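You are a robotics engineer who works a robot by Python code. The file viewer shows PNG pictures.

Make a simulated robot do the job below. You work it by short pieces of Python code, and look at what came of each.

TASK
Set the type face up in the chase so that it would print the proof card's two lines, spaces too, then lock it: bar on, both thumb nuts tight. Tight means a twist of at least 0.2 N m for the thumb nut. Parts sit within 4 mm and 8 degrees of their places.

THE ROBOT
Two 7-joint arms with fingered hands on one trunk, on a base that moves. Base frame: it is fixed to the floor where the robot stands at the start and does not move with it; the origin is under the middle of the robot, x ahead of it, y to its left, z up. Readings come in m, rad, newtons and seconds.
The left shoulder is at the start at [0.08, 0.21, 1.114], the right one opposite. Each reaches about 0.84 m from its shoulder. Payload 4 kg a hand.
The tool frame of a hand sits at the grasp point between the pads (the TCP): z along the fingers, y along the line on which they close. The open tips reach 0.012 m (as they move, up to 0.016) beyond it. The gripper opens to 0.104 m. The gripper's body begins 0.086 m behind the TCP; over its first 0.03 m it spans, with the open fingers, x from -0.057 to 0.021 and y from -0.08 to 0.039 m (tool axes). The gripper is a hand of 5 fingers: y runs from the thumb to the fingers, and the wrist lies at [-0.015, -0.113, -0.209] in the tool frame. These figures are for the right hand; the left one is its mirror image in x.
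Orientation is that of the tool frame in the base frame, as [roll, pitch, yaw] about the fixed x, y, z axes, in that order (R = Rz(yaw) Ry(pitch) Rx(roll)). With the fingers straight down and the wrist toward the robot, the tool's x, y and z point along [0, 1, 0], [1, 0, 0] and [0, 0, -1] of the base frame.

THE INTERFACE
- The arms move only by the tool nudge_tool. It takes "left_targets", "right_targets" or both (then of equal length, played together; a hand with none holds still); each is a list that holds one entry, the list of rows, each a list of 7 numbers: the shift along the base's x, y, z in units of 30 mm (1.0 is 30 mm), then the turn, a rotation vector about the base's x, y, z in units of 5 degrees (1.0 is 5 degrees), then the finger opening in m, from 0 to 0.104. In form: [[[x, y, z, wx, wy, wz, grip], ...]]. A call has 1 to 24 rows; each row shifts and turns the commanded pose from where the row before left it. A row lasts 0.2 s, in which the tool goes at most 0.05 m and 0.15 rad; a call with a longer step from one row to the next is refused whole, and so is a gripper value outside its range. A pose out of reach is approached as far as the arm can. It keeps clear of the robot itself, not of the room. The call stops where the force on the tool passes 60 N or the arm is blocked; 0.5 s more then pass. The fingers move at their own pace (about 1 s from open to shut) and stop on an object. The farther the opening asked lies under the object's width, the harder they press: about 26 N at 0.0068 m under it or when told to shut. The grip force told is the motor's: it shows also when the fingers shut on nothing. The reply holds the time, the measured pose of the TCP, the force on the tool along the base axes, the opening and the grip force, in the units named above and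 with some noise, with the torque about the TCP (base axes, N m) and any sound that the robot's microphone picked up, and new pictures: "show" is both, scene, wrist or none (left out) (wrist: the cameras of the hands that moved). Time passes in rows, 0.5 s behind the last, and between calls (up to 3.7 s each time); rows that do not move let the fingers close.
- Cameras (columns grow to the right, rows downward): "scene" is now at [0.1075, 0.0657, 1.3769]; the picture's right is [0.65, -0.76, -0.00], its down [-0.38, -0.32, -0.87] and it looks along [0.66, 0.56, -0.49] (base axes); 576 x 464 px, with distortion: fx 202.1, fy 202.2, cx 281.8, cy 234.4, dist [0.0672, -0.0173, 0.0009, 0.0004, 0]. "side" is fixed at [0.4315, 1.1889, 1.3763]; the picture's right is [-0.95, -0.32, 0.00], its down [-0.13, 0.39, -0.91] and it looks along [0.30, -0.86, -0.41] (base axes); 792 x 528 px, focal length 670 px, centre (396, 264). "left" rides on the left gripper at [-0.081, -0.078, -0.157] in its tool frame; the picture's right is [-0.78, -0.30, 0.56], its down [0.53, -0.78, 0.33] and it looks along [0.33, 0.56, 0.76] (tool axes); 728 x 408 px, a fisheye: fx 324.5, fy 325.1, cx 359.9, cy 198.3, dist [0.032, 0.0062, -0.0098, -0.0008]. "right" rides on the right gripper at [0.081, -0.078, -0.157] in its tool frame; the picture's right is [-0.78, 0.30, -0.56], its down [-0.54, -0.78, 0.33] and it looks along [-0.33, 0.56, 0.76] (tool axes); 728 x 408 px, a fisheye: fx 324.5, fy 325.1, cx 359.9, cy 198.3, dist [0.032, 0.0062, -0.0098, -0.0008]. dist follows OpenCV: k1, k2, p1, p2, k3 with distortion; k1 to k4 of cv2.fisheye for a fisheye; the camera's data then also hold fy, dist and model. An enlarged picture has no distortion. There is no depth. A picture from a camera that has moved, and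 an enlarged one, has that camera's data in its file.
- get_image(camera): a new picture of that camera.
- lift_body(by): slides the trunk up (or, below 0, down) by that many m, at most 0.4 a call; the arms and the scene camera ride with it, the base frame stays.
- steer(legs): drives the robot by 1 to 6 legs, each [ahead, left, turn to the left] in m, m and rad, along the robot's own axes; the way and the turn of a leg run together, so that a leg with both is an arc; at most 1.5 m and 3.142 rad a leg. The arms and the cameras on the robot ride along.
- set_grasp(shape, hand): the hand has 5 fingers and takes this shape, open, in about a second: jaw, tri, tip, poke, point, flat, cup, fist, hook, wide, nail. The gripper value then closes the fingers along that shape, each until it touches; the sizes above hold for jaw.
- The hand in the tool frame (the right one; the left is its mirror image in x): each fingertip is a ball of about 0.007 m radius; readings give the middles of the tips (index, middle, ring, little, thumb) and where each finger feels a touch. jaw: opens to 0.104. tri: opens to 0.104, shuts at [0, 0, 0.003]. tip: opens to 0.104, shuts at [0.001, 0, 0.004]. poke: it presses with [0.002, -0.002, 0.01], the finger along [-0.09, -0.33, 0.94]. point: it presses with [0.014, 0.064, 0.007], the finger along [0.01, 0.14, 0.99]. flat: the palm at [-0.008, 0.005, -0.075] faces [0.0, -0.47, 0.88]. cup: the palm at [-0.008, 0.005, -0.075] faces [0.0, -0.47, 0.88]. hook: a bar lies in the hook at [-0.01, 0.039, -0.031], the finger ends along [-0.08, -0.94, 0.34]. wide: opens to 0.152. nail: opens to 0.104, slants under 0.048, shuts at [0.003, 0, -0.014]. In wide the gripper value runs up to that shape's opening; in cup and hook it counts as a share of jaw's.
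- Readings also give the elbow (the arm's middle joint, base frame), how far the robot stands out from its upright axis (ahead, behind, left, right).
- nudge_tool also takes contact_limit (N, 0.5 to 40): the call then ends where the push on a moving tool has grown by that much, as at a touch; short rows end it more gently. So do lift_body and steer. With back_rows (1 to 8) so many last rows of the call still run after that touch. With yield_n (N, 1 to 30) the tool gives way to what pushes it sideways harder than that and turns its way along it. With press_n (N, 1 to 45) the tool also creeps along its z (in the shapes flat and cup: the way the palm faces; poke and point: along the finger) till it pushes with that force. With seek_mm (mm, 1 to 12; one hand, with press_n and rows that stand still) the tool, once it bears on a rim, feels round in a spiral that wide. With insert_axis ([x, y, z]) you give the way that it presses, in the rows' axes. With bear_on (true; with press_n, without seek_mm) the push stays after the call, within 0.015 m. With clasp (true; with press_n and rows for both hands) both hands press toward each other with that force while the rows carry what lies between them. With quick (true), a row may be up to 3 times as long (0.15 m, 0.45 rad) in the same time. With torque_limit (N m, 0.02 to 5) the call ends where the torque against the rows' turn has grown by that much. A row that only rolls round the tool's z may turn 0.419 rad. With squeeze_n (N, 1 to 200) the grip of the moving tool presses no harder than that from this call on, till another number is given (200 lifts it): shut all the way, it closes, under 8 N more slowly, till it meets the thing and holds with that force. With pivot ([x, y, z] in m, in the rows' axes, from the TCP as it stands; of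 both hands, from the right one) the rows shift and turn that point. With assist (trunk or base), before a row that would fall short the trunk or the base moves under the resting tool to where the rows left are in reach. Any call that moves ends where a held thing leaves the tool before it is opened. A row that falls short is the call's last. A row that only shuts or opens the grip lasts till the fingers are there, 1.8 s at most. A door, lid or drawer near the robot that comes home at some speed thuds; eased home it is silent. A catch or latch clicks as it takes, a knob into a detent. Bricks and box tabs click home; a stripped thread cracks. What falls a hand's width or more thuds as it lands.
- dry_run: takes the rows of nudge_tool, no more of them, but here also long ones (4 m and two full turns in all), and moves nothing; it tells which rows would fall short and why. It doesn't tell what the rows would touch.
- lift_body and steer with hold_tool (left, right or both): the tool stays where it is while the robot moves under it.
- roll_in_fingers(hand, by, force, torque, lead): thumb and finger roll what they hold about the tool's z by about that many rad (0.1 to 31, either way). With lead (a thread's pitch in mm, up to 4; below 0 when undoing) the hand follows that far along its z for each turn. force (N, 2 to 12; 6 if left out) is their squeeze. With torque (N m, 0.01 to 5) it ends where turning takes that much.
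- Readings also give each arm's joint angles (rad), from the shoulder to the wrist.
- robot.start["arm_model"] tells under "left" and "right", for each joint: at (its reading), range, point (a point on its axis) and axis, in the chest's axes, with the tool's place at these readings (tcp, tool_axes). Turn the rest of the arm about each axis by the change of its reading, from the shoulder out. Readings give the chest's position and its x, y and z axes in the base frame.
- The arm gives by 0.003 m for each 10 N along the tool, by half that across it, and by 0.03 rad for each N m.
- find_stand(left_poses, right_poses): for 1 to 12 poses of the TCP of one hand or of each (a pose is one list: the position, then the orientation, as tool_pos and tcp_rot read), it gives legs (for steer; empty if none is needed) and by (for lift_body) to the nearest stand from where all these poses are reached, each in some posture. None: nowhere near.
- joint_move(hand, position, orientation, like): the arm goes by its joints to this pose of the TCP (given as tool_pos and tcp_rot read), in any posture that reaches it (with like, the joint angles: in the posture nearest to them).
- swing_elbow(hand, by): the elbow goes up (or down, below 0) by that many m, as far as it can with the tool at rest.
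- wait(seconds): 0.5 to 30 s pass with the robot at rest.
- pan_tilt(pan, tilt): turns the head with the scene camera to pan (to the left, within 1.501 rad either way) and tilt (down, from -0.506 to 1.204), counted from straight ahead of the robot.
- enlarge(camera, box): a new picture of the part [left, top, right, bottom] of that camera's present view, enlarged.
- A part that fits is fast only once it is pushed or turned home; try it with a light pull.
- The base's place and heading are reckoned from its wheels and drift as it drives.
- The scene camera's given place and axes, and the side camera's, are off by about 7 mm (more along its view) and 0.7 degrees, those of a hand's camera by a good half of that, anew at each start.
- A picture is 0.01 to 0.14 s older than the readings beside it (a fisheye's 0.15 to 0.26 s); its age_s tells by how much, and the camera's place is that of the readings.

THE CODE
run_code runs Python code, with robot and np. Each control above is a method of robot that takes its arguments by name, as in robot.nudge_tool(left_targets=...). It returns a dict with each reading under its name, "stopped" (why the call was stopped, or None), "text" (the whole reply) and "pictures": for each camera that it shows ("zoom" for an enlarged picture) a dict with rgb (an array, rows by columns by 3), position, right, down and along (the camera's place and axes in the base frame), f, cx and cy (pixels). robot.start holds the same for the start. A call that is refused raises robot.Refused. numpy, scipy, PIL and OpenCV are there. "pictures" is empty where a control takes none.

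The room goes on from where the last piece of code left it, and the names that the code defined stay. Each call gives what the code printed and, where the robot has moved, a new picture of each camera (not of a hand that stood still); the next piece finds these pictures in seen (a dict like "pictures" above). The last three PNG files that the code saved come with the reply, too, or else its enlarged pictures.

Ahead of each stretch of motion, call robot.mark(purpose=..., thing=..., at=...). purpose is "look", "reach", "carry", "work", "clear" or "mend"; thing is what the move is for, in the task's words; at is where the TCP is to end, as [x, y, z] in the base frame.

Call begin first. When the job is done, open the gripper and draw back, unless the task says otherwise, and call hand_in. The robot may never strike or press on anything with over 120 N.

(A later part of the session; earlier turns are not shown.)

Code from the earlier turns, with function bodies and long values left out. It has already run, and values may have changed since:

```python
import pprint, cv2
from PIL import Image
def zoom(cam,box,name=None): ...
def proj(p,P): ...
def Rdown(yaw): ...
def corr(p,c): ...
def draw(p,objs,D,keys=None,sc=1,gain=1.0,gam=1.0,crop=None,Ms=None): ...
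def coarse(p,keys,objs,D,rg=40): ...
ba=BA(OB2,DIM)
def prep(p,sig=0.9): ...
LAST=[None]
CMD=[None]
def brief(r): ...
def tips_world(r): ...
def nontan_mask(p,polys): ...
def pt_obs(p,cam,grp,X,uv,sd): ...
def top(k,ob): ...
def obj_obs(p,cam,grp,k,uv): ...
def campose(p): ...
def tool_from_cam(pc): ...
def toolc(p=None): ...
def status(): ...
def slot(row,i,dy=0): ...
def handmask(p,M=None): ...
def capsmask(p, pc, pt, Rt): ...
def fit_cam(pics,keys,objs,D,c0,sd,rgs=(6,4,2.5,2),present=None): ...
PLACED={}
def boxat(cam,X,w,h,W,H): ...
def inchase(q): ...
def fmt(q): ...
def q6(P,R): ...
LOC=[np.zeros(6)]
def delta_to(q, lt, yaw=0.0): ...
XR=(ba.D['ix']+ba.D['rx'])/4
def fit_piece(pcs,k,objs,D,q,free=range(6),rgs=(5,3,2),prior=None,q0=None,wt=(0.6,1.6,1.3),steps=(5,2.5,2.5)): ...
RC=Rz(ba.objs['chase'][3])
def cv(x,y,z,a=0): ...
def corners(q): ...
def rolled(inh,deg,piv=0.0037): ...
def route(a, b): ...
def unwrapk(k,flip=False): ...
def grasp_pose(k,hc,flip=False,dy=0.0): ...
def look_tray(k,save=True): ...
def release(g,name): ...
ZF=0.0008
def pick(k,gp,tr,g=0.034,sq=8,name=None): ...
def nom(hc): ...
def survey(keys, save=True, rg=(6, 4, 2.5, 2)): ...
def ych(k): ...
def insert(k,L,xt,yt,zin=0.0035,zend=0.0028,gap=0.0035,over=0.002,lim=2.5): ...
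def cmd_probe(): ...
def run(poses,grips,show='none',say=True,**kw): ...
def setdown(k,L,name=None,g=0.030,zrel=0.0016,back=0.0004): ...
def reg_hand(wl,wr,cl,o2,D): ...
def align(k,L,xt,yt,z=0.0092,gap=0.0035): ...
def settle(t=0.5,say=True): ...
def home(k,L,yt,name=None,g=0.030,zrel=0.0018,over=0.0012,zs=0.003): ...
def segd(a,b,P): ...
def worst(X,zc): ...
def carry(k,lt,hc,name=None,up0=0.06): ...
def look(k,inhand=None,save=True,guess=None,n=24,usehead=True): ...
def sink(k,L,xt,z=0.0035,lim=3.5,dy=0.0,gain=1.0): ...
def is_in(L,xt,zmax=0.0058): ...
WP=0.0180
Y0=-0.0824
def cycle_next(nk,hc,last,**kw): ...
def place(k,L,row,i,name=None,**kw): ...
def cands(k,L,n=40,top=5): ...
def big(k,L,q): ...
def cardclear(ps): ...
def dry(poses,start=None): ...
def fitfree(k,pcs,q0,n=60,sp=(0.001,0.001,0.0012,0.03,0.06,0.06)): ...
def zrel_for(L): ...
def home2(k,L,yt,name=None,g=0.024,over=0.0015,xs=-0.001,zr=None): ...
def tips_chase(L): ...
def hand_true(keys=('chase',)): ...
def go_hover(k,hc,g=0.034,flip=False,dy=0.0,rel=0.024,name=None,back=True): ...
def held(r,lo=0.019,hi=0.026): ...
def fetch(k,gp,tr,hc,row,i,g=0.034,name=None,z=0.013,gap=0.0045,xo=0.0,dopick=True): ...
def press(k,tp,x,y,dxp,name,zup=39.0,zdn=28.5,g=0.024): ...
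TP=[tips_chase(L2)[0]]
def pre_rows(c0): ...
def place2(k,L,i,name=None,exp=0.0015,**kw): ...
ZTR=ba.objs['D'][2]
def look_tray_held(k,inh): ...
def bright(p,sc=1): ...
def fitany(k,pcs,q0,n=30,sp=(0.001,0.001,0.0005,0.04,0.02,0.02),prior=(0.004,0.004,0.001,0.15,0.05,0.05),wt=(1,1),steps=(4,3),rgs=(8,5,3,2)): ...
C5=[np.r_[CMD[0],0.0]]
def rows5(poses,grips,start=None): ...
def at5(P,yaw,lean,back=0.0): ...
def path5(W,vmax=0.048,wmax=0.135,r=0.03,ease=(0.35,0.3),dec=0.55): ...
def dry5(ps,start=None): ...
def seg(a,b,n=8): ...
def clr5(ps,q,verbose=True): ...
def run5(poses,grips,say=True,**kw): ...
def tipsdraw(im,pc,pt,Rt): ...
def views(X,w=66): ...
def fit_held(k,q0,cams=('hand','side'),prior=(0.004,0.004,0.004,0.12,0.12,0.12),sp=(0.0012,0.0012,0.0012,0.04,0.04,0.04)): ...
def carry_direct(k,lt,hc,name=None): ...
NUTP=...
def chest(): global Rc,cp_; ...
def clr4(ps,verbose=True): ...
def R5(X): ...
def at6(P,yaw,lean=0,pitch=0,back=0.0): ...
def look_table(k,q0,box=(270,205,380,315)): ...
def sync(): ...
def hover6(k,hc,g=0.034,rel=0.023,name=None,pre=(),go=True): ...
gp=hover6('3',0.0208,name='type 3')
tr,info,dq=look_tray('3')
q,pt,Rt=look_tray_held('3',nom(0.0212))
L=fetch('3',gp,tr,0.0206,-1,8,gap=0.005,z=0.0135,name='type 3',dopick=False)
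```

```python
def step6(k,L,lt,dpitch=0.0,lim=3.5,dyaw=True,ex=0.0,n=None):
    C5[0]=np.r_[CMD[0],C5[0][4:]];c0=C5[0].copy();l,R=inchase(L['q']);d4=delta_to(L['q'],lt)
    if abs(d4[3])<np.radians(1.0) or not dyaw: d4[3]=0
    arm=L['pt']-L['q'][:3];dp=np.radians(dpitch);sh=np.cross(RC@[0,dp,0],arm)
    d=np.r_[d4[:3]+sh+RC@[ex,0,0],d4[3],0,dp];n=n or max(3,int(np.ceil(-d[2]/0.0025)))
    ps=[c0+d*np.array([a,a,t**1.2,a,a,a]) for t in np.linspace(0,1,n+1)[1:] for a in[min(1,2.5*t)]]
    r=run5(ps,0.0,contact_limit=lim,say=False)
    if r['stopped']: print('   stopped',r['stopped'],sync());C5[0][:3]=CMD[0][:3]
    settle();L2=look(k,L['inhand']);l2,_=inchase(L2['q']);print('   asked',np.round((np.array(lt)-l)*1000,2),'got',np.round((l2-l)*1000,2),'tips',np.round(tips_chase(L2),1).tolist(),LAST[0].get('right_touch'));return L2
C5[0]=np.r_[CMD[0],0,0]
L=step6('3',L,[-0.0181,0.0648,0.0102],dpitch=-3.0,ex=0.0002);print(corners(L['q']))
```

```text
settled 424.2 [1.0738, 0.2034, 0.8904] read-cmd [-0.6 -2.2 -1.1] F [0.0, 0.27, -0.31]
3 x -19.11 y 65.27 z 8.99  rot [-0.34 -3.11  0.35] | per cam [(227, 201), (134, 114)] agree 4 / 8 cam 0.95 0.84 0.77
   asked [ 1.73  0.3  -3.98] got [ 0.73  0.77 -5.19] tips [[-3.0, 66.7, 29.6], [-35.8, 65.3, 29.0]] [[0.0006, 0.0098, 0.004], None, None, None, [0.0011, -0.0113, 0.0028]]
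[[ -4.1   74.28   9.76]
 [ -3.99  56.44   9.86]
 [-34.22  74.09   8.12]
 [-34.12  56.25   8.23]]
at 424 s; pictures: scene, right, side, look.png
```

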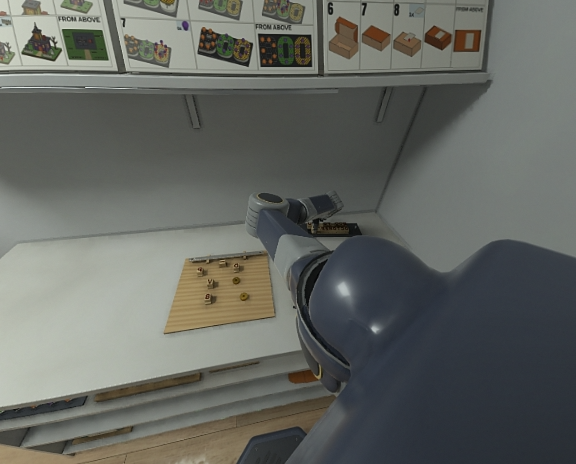

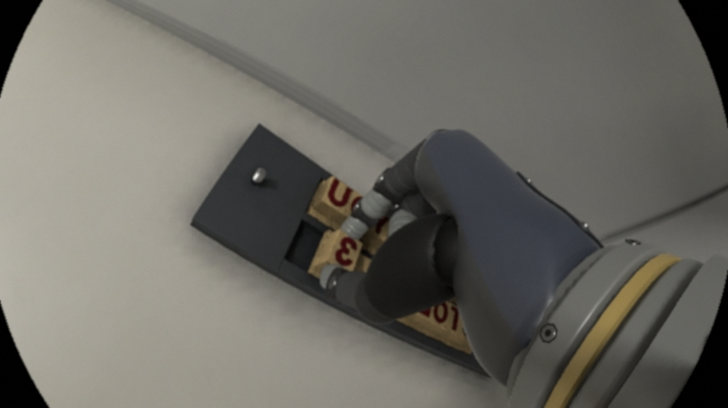

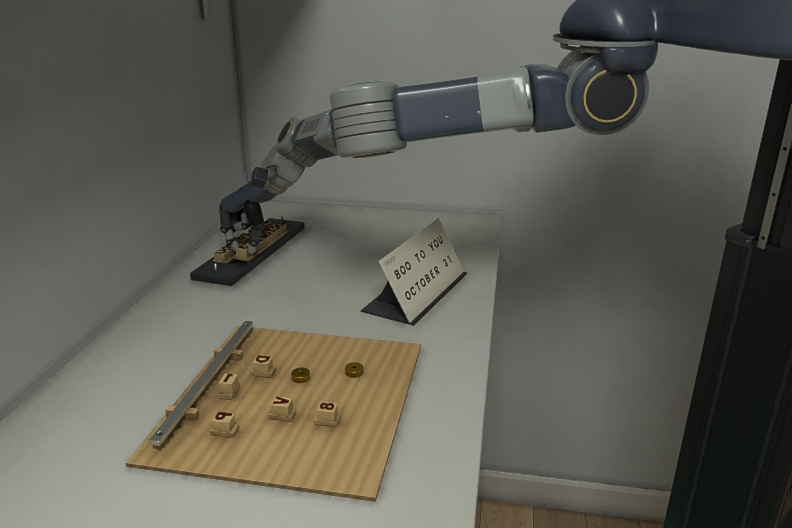

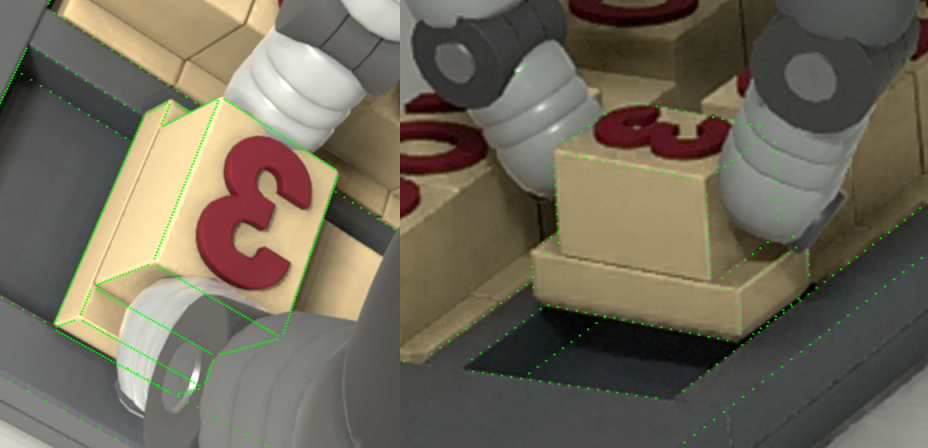

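```python
L=step6('3',L,[-0.0182,0.0643,0.0044]);print(corners(L['q']))
```

```text
settled 425.7 [1.073, 0.2039, 0.8856] read-cmd [-2.4 -0.7 -1.3] F [0.37, -0.42, -0.28]
3 x -18.27 y 64.34 z 5.48  rot [ 1.12 -2.18 -0.02] | per cam [(147, 109), (115, 111), (15, 14)] agree 2 / 24 cam 0.84 0.87 0.78
   asked [ 0.91 -0.97 -4.59] got [ 0.84 -0.92 -3.51] tips [[0.4, 65.5, 25.7], [-32.4, 64.1, 25.1]] [[0.001, 0.01, 0.0043], None, None, None, [0.0006, -0.0118, 0.0033]]
[[ -3.2   73.25   6.23]
 [ -3.2   55.42   5.88]
 [-33.34  73.27   5.08]
 [-33.34  55.44   4.73]]
at 426 s; pictures: scene, right, side, look.png
```

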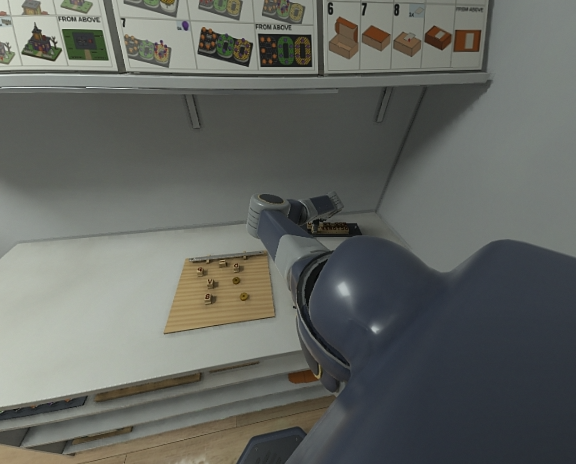

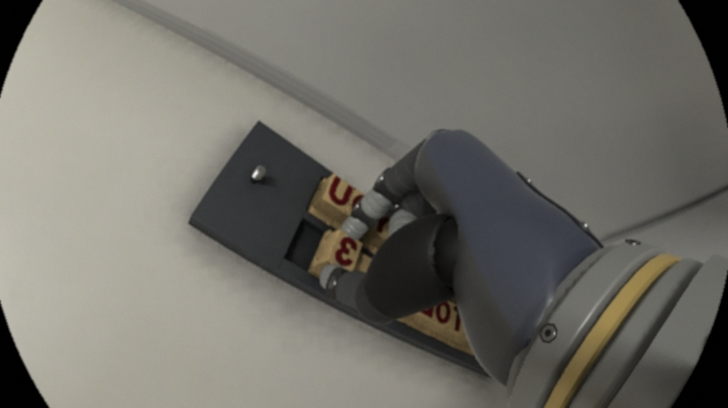

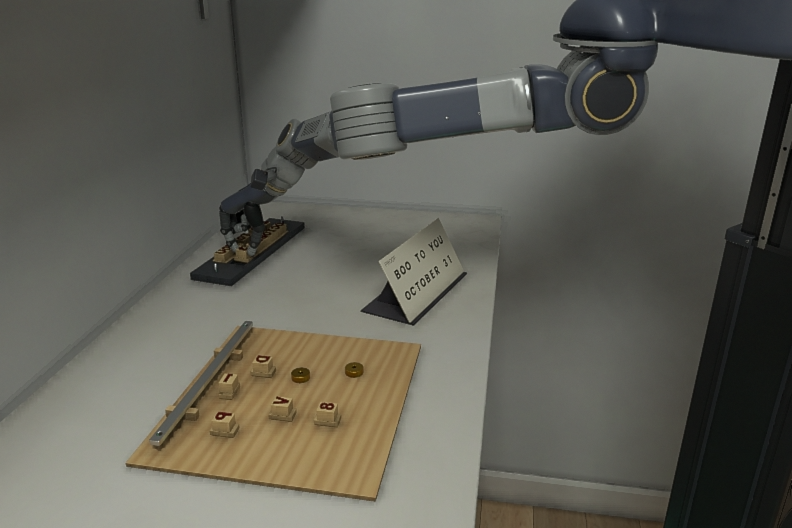

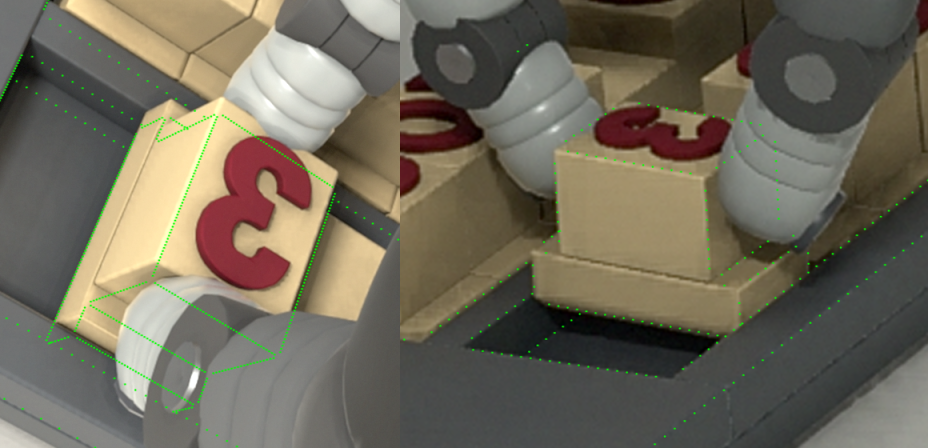

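```python
print(LOC)
LOC[0]=np.zeros(6);inh3=(np.array([-0.0001,-0.0016,0.023]),Rdown(0).T)
L=look('3',inh3);print(corners(L['q']),tips_chase(L),L['inhand'][0])
```

```text
[array([ 0.0028, -0.0011,  0.0024, -0.0011, -0.0027,  0.0007])]
3 x -18.20 y 64.33 z 5.49  rot [ 1.13 -2.25 -0.07] | per cam [(214, 160), (115, 111), (15, 14)] agree 19 / 24 cam 0.96 0.88 0.77
[[ -3.12  73.22   6.26]
 [ -3.13  55.39   5.9 ]
 [-33.26  73.27   5.07]
 [-33.28  55.43   4.72]] [[ -1.8204  65.5491  25.7319]
 [-34.6189  64.0781  25.1198]] [ 0.0001 -0.0018  0.0228]
at 426 s; pictures: look.png
```

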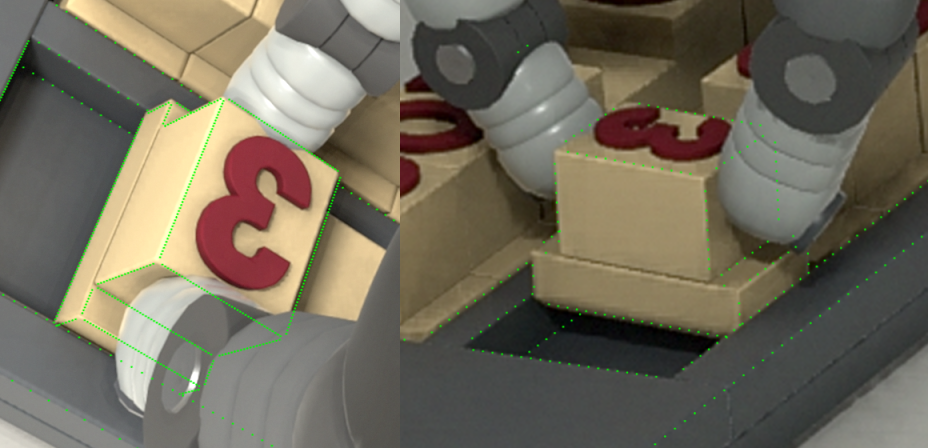

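```python
L=step6('3',L,[-0.0187,0.0614,0.0046],dyaw=False);print(corners(L['q']))
```

```text
settled 427.0 [1.0746, 0.2017, 0.885] read-cmd [-0.3  0.  -1.1] F [0.58, 0.27, 0.44]
3 x -18.55 y 61.99 z 5.11  rot [ 1.8  -2.37  0.1 ] | per cam [(142, 108), (117, 112)] agree 2 / 24 cam 0.84 0.8 0.79
   asked [-0.5  -2.93 -0.89] got [-0.35 -2.33 -0.37] tips [[0.1, 62.9, 25.2], [-32.7, 61.4, 24.8]] [[0.0011, 0.0099, 0.0043], None, None, None, [0.0008, -0.0118, 0.003]]
[[ -3.5   70.92   6.01]
 [ -3.46  53.09   5.46]
 [-33.65  70.89   4.77]
 [-33.6   53.06   4.21]]
at 427 s; pictures: scene, side, look.png
```

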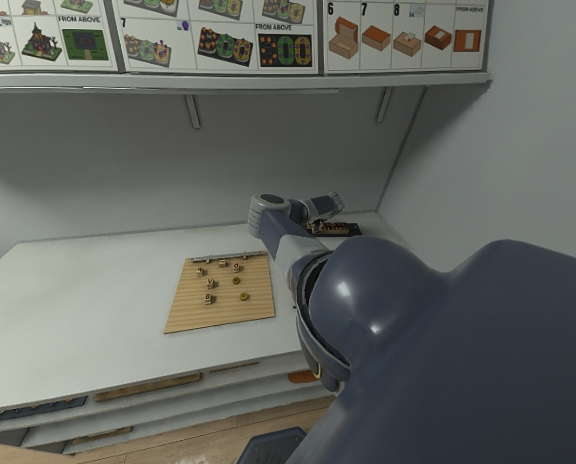

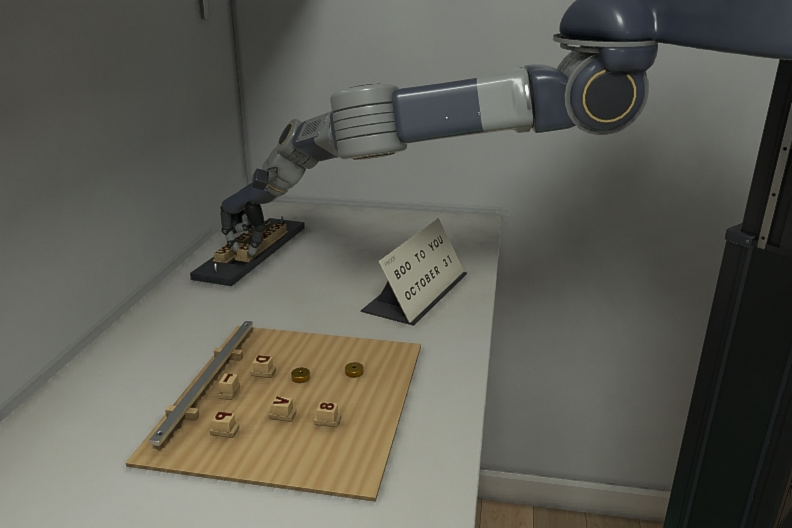

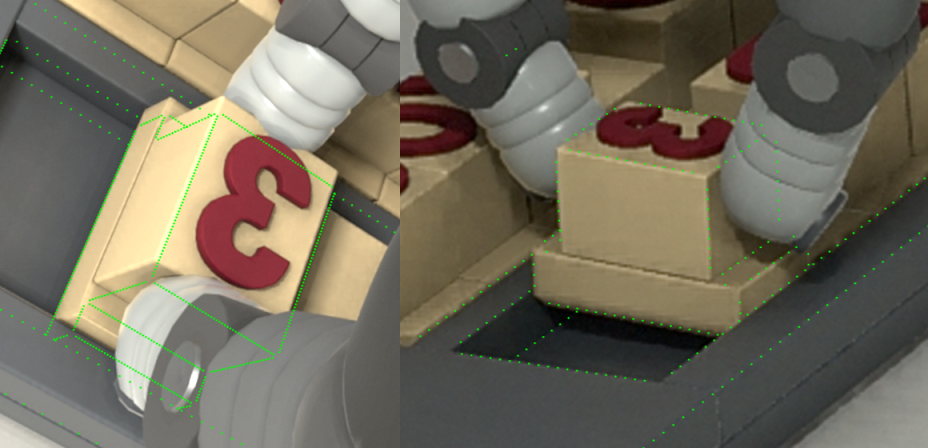

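```python
def reg_hand(wl,wr,cl,o2,D):
    best=None;rs=np.random.RandomState(2)
    for t in range(14):
        c=ba.cam['hand']+(LOC[0] if t==0 else LOC[0]*0.3)
        if t==1:
            d,sc=coarse(corr(wl,c),['chase'],o2,D,rg=16);c[:2]-=d/wl['f']*0.19
        elif t>1: c[:3]+=rs.randn(3)*0.0013
        c,i=fit_cam([wl,wr],['chase'],o2,D,c,[0.002]*3+[0.003]*3,rgs=(12,7,4,3) if t%2 else (7,4,3))
        c,i=fit_cam([wl,wr,cl],['chase'],o2,D,c,[0.002]*3+[0.003]*3,rgs=(4,2.5,2))
        if best is None or i['inl']>best[1]['inl']: best=(c,i)
        if i['inl']>0.925: break
    return best
LOC[0]=np.zeros(6)
c0=C5[0].copy();robot.mark(purpose='clear',thing='type 3',at=[float(x) for x in c0[:3]])
r=run5([c0+np.r_[cv(-0.5,-0.1,-0.3),0,0]],0.0235);settle();c_=ba.objs['chase'];PLACED['3']=np.r_[c_[:3]+RC@[-XR,Y0+8*WP,ba.D['h1']+ZF],c_[3],0,0]
L=look('3',guess=PLACED['3']);TP[0]=tips_chase(L)[0];print(corners(L['q']),tips_chase(L),LAST[0].get('right_touch'))
```

```text
t 428.1 stop None tcp [1.074  0.2002 0.8853] yaw 2.12 tilt [ 0.33 -2.77] F [-0.2, -0.6, 0.1] w 0.0233 gf 0.0 elb [0.74 0.38 1.19] q [ 0.64  1.41  1.85  1.   -0.94 -0.81 -1.08] ch 1.2235
   > right joints allow a turn about the tool's z of: [1.571, -1.047]
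   settled 428.6 [1.0741, 0.2004, 0.8854] read-cmd [-0.3 -1.2 -0.4] F [-0.18, -0.04, -0.25]
3 x -18.28 y 61.87 z 0.69  rot [ 0.54 -0.23 -0.06] | per cam [(218, 161), (108, 103)] agree 17 / 24 cam 0.93 0.8 0.77
[[ -3.19  70.78   0.84]
 [ -3.21  52.94   0.67]
 [-33.36  70.81   0.72]
 [-33.37  52.97   0.55]] [[  0.4388  61.7703  23.3117]
 [-38.6258  60.8442  23.7788]] None
at 429 s; pictures: scene, right, side, look.png
```

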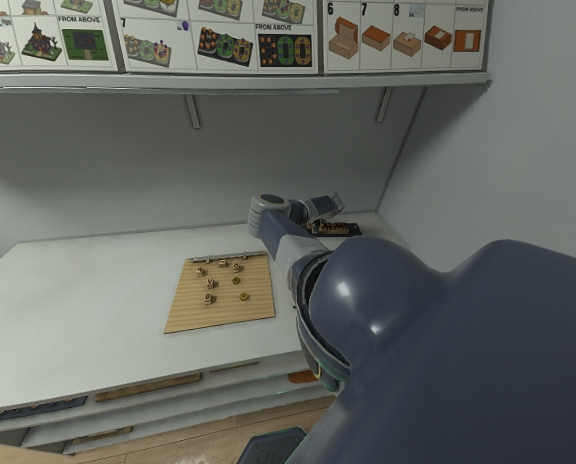

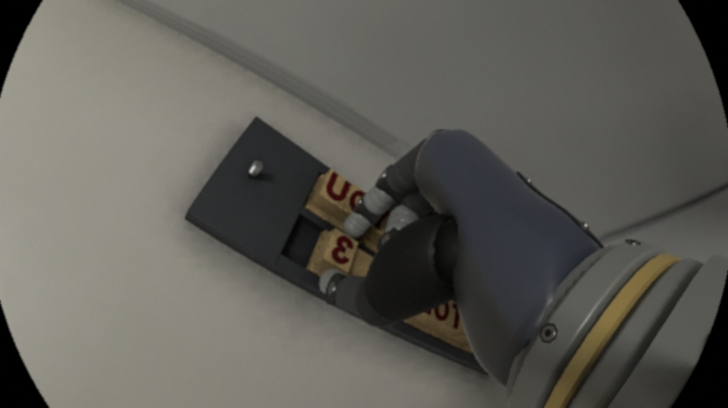

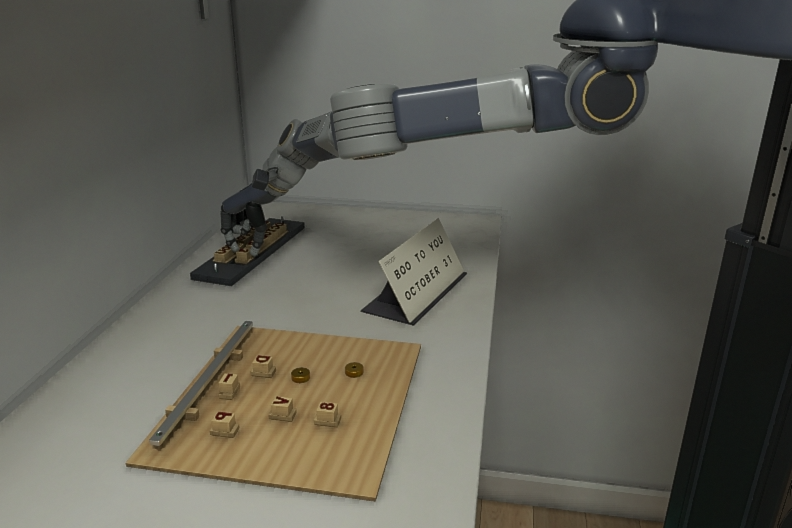

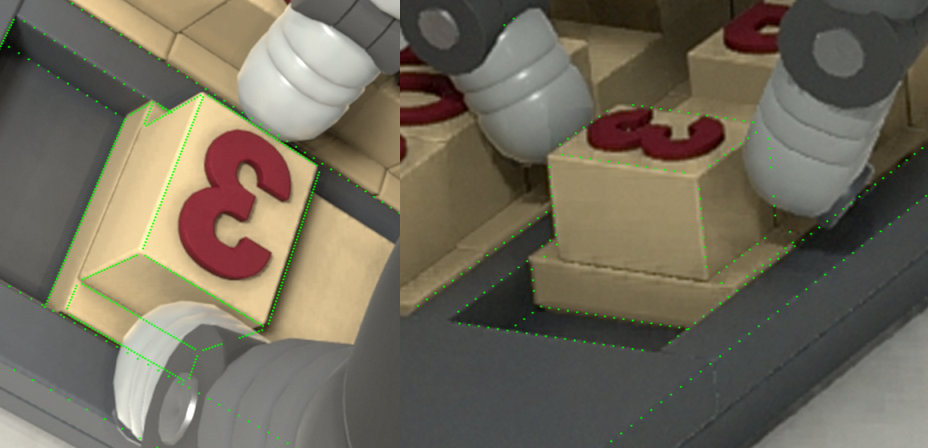

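```python
PLACED['3']=L['q'].copy()
gp=hover6('1',0.0210,name='type 1',rel=0.0235,pre=[C5[0]+np.r_[cv(0,0,2.5),0,0]]);tr,info,dq=look_tray('1');print('   to go',np.round((gp-tr)[:3]*1000,1));survey(['3'])
```

```text
16 every row is in reach 0.1759735667755813
card 0.157 cam 0.166 knuckles 0.055 arm 0.094 elbow end [0.57 0.54 1.15] q [-0.21  1.34  1.52  0.6  -2.01 -1.63  1.94] cam at [0.931 0.666 1.054]
t 432.8 stop None tcp [0.8694 0.5714 0.8974] yaw -76.99 tilt [0.13 0.09] F [0.5, -0.6, 0.1] w 0.0322 gf 0.1 elb [0.56 0.54 1.15] q [-0.22  1.32  1.5   0.63 -1.97 -1.62  1.92] ch 1.2275
   > right joints allow a turn about the tool's z of: [0.349, -4.189]
   settled 433.3 [0.8694, 0.5712, 0.8973] read-cmd [ 0.2 -1.1  0.7] F [-0.35, 0.04, 0.13]
tray look {'n': 539, 'inl': 0.63, 'med': 0.58} piece moved [-0.24 -0.02] -0.4 134 235 true-cmd [ 0.65 -0.62  1.84] 0.23
   to go [  0.9   1.1 -16.1]
  placed 3 x -18.32 y 61.63 z 0.54  rot [-0.77 -0.4   0.18] [(57, 54)]
at 433 s; pictures: scene, right, side, tray.png, survey.png
```

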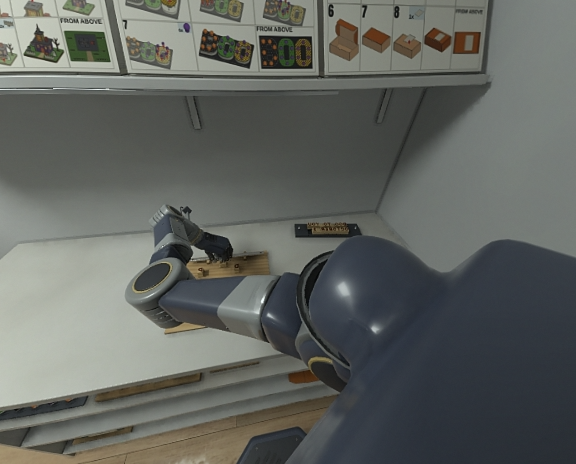

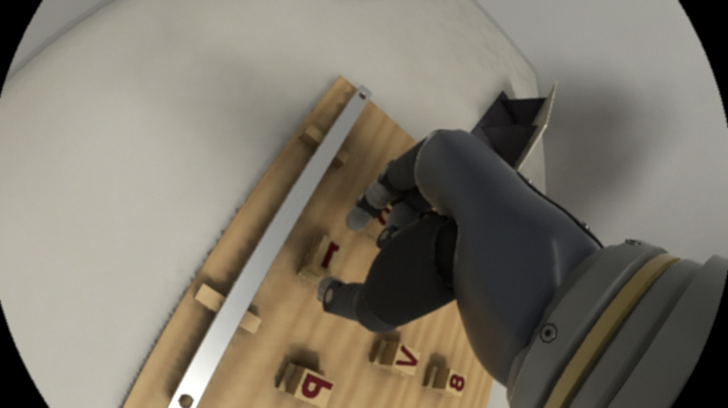

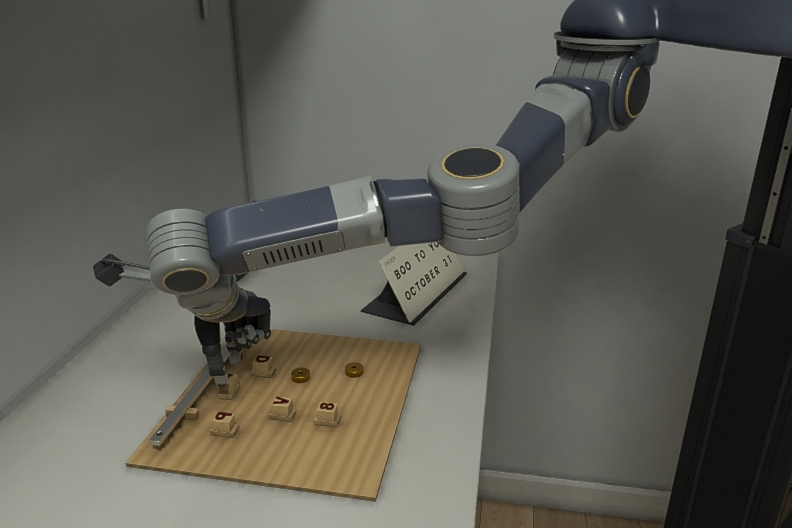

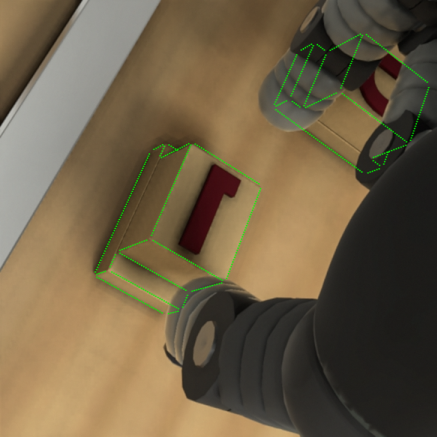

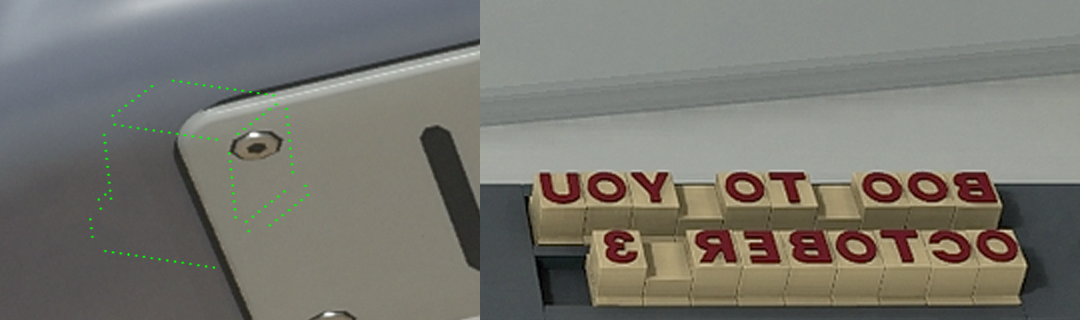

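```python
BARP=[dict(raw=robot.get_image(camera='right')['pictures']['right'],a=zoom('right',[330,60,400,130]),b=zoom('right',[150,338,220,408]),w=zoom('right',[130,60,430,400]),tr=tr.copy())]
CMD[0]=C5[0][:4].copy()
r=pick('1',gp,tr,name='type 1');settle();print(held(LAST[0]));C5[0]=np.r_[CMD[0],0,0]
q,pt,Rt=look_tray_held('1',nom(0.0212));print('in hand',np.round((q[:3]-pt)@Rt*1000,1),'tcp over tray',(pt[2]-ZTR)*1000)
```

```text
t 435.9 stop None tcp [0.8688 0.573  0.8814] yaw -77.34 tilt [-0.09 -0.02] F [0.3, 0.4, 0.3] w 0.0147 gf 7.8 elb [0.57 0.54 1.14] q [-0.19  1.29  1.5   0.58 -1.96 -1.62  1.96] ch 1.2275
   > right_touch: [[0.0009, 0.0106, 0.0049], -, -, -, [-0.0002, -0.012, 0.0035]]
   > right joints allow a turn about the tool's z of: [0.349, -4.014]
   settled 436.4 [0.8689, 0.573, 0.8813] read-cmd [-1.1 -0.4  0.8] F [0.06, -0.21, -0.4]
True
{'n': 578, 'inl': 0.86, 'med': 0.26} [(164, 104)] piece [ 0.8701  0.5728  0.857  -1.3397  0.0067 -0.0309] height over tray -0.42
in hand [ 0.1  0.3 25.5] tcp over tray 25.113229365497315
at 436 s; pictures: scene, right, side, tray.png
```

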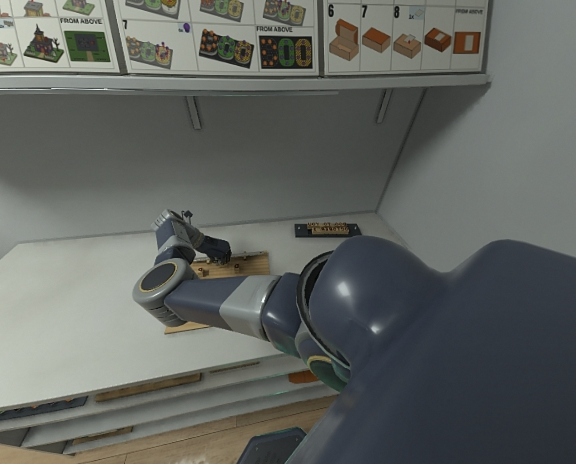

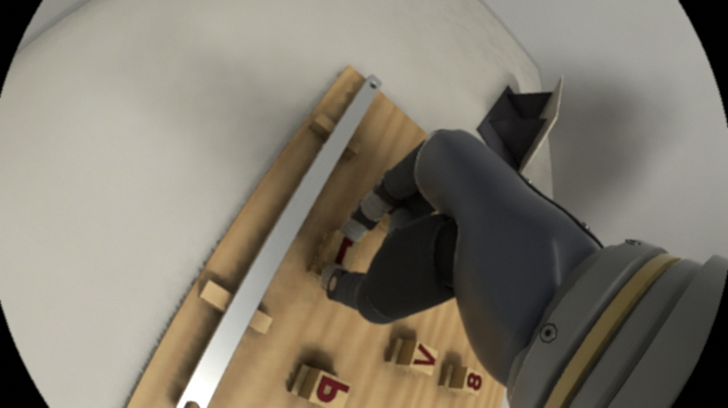

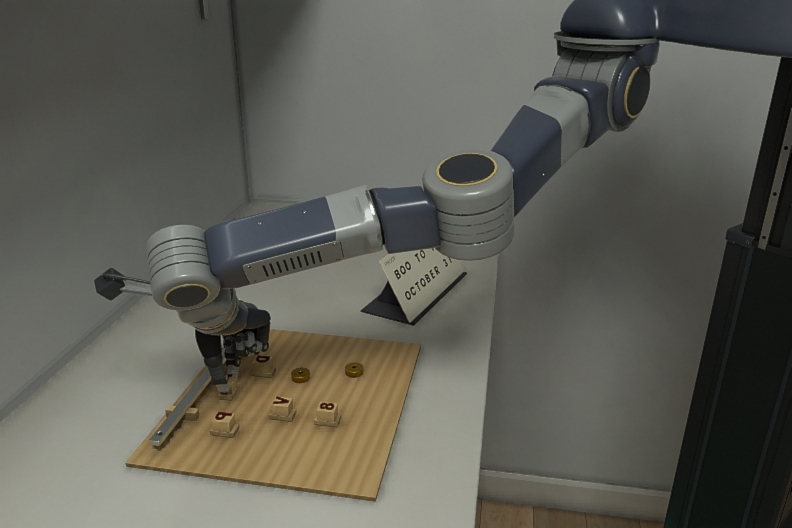

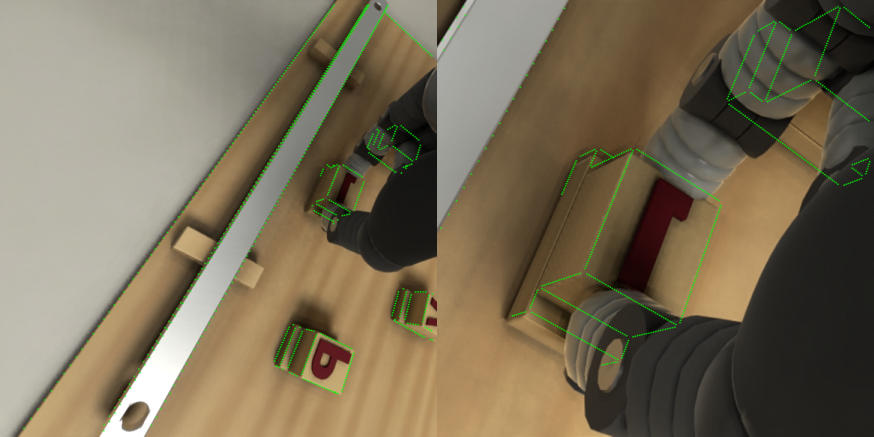

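```python
q1=np.r_[ba.objs['1'],0,0];ims=[]
for cam,key,w,h,W,H in(('side','side',48,32,792,528),('scene','head',30,24,576,464)):
    p=corr(prep(zoom(cam,boxat(key,q1[:3]+[0,0,0.02],w,h,W,H))),ba.cam[key]);im=draw(p,{'1':q1},ba.D,gain=1.4,gam=0.7)
    for f,rad in zip(np.array(LAST[0]['right_fingertips'])[[0,4]],(0.007,0.0082)):
        P=pt+Rt@f;u,v=proj(p,P)[0];cv2.circle(im,(int(u),int(v)),int(rad*p['f']/np.linalg.norm(P-p['position'])),(255,0,0),1,cv2.LINE_AA)
    ims.append(im[:460])
Image.fromarray(np.hstack(ims)).save('a.png')
```

```text
at 436 s; pictures: a.png
```

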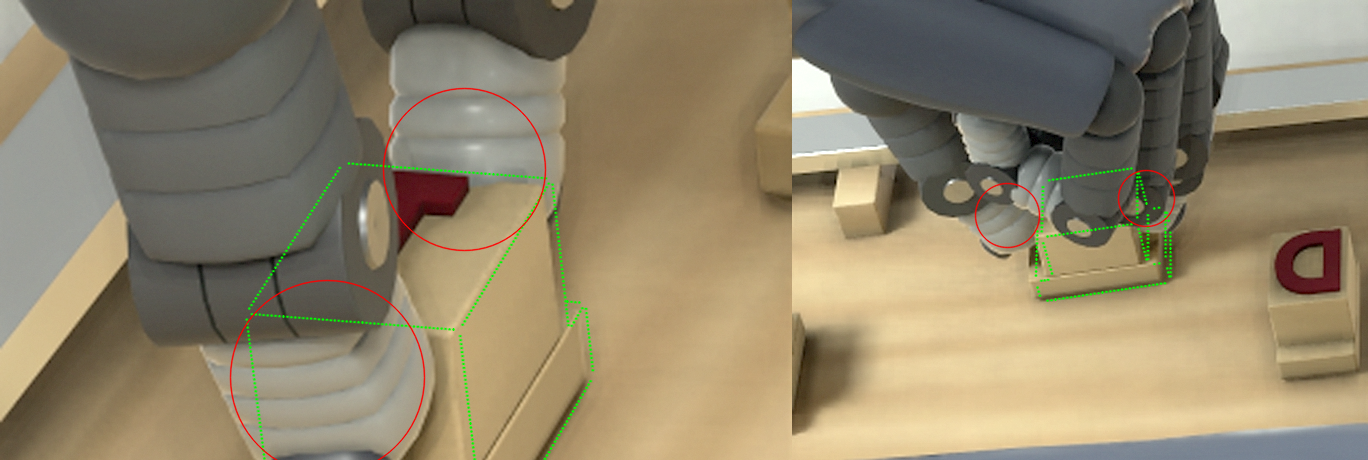

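```python
L=fetch('1',gp,tr,0.0208,-1,9,gap=0.0045,z=0.0138,name='type 1',dopick=False);print(tips_chase(L),LAST[0].get('right_touch'));C5[0]=np.r_[CMD[0],0,0]
```

```text
t 440.8 stop None tcp [1.0738 0.2213 0.8938] yaw 2.25 tilt [-0.11 -0.1 ] F [-0.5, 0.0, 0.4] w 0.0152 gf 7.7 elb [0.74 0.39 1.2 ] q [ 0.61  1.45  1.87  0.99 -1.08 -0.8  -0.98] ch 1.2278
   > right_touch: [[-0.0005, 0.011, 0.004], -, -, -, [0.0001, -0.0121, 0.0037]]
   > right joints allow a turn about the tool's z of: [1.571, -1.047]
   settled 441.3 [1.074, 0.2212, 0.894] read-cmd [ 0.8 -1.5 -1.9] F [0.04, 0.4, -0.64]
1 x -20.73 y 82.10 z 12.82  rot [0.5  0.73 0.28] | per cam [(208, 176), (150, 135), (33, 30)] agree 3 / 24 cam 0.99 0.91 0.78
   arrival error [-2.41 -2.   -0.98] in hand [ 1.2 -2.5 23.7] ok True
[[ -4.6861  81.1785  32.4877]
 [-36.4852  80.5638  33.7843]] [[0.0003, 0.0106, 0.0041], None, None, None, [-0.0001, -0.0121, 0.0031]]
at 441 s; pictures: scene, right, side, look.png
```

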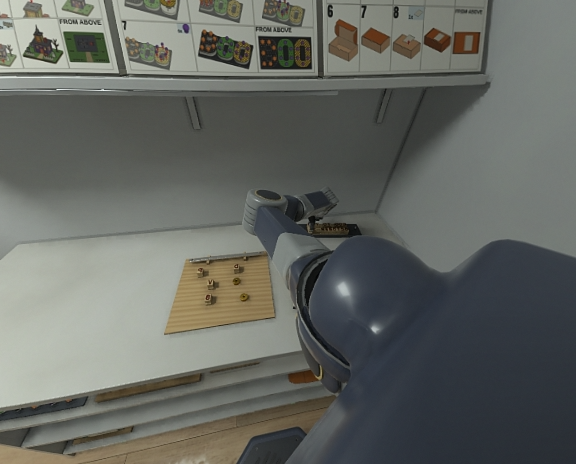

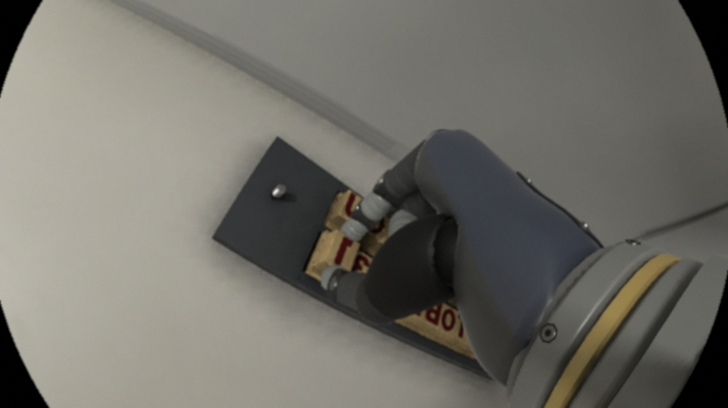

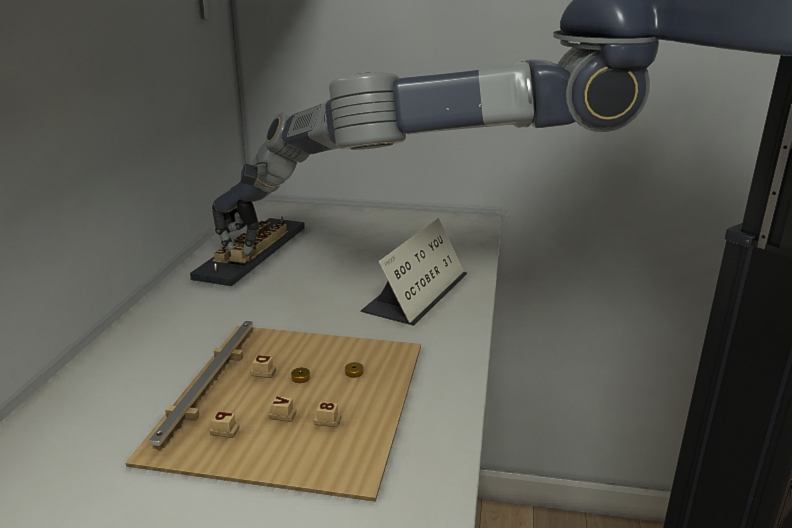

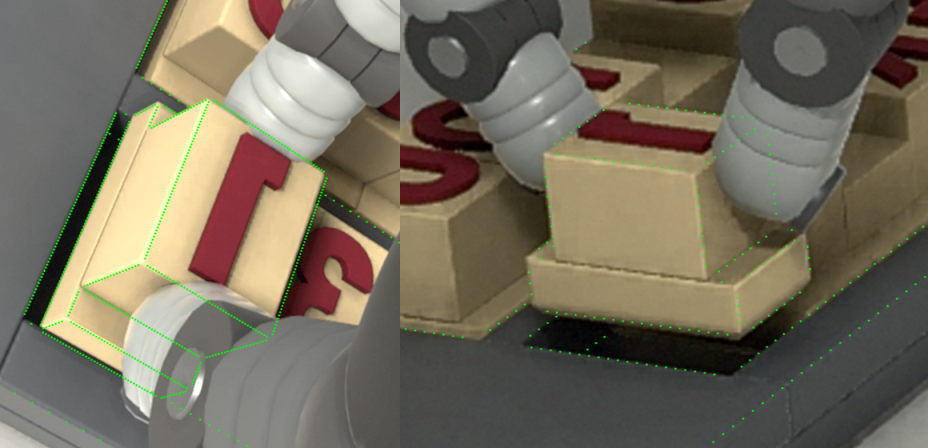

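```python
L=step6('1',L,[-0.0182,0.0809,0.0106],dpitch=-3.0,ex=0.0003);print(corners(L['q']))
```

```text
settled 442.8 [1.0741, 0.2208, 0.8913] read-cmd [-0.7 -0.8 -2.5] F [-0.14, 0.12, -0.18]
1 x -18.31 y 81.84 z 10.11  rot [ 0.62 -2.08  0.25] | per cam [(221, 177), (148, 145), (32, 28)] agree 15 / 24 cam 0.95 0.9 0.76
   asked [ 2.53 -1.2  -2.22] got [ 2.41 -0.25 -2.7 ] tips [[-3.3, 80.9, 30.6], [-35.1, 80.3, 30.2]] [[0.0006, 0.0103, 0.0044], None, None, None, [-0.0002, -0.0125, 0.0029]]
[[ -3.28  90.83  10.76]
 [ -3.2   72.99  10.57]
 [-33.43  90.7    9.66]
 [-33.35  72.86   9.47]]
at 443 s; pictures: scene, right, side, look.png
```

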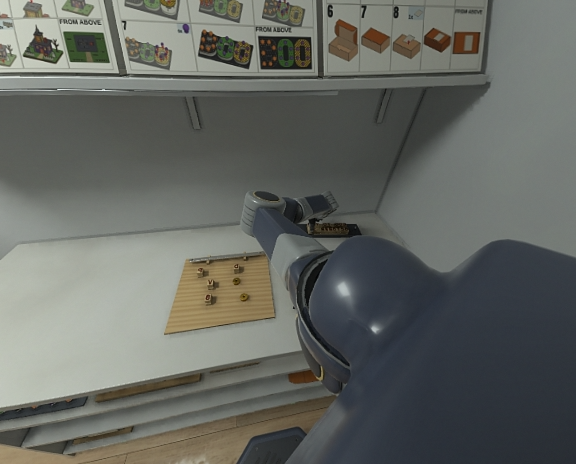

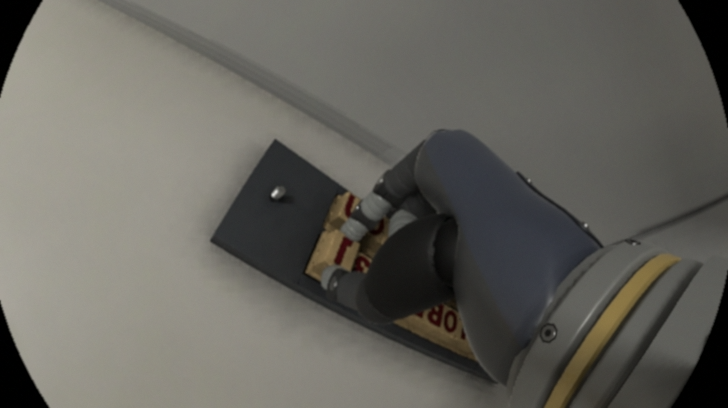

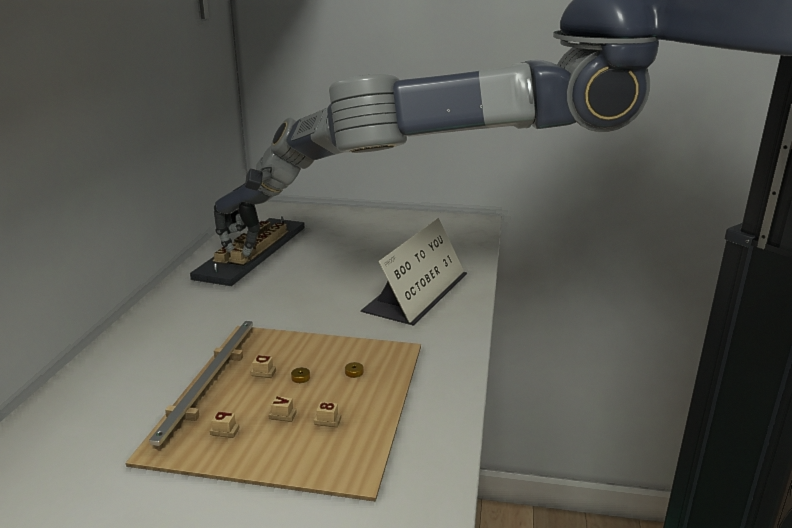

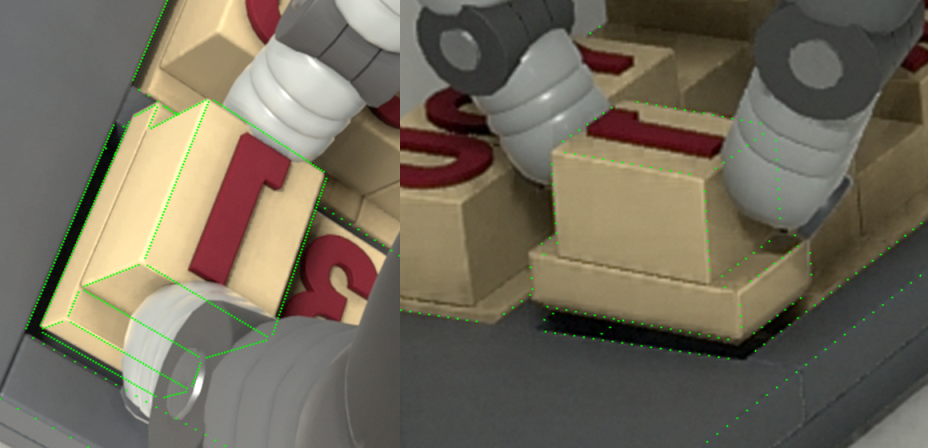

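```python
L=step6('1',L,[-0.0182,0.0802,0.0040]);print(corners(L['q']))
```

```text
settled 444.4 [1.0742, 0.2204, 0.8876] read-cmd [-0.8  0.4 -0.1] F [1.23, 0.17, 0.3]
1 x -18.04 y 79.99 z 3.88  rot [-0.18 -4.29  0.45] | per cam [(211, 153), (90, 70), (27, 20)] agree 1 / 24 cam 0.93 0.88 0.81
   asked [ 0.11 -1.64 -6.11] got [ 0.27 -1.85 -6.24] tips [[-5.2, 79.9, 26.8], [-35.5, 79.2, 25.5]] [[-0.0003, 0.0095, 0.0036], None, None, None, [0.0008, -0.012, 0.0037]]
[[ -3.07  89.03   4.97]
 [ -2.93  71.2    5.03]
 [-33.16  88.79   2.72]
 [-33.02  70.95   2.78]]
at 444 s; pictures: scene, right, side, look.png
```

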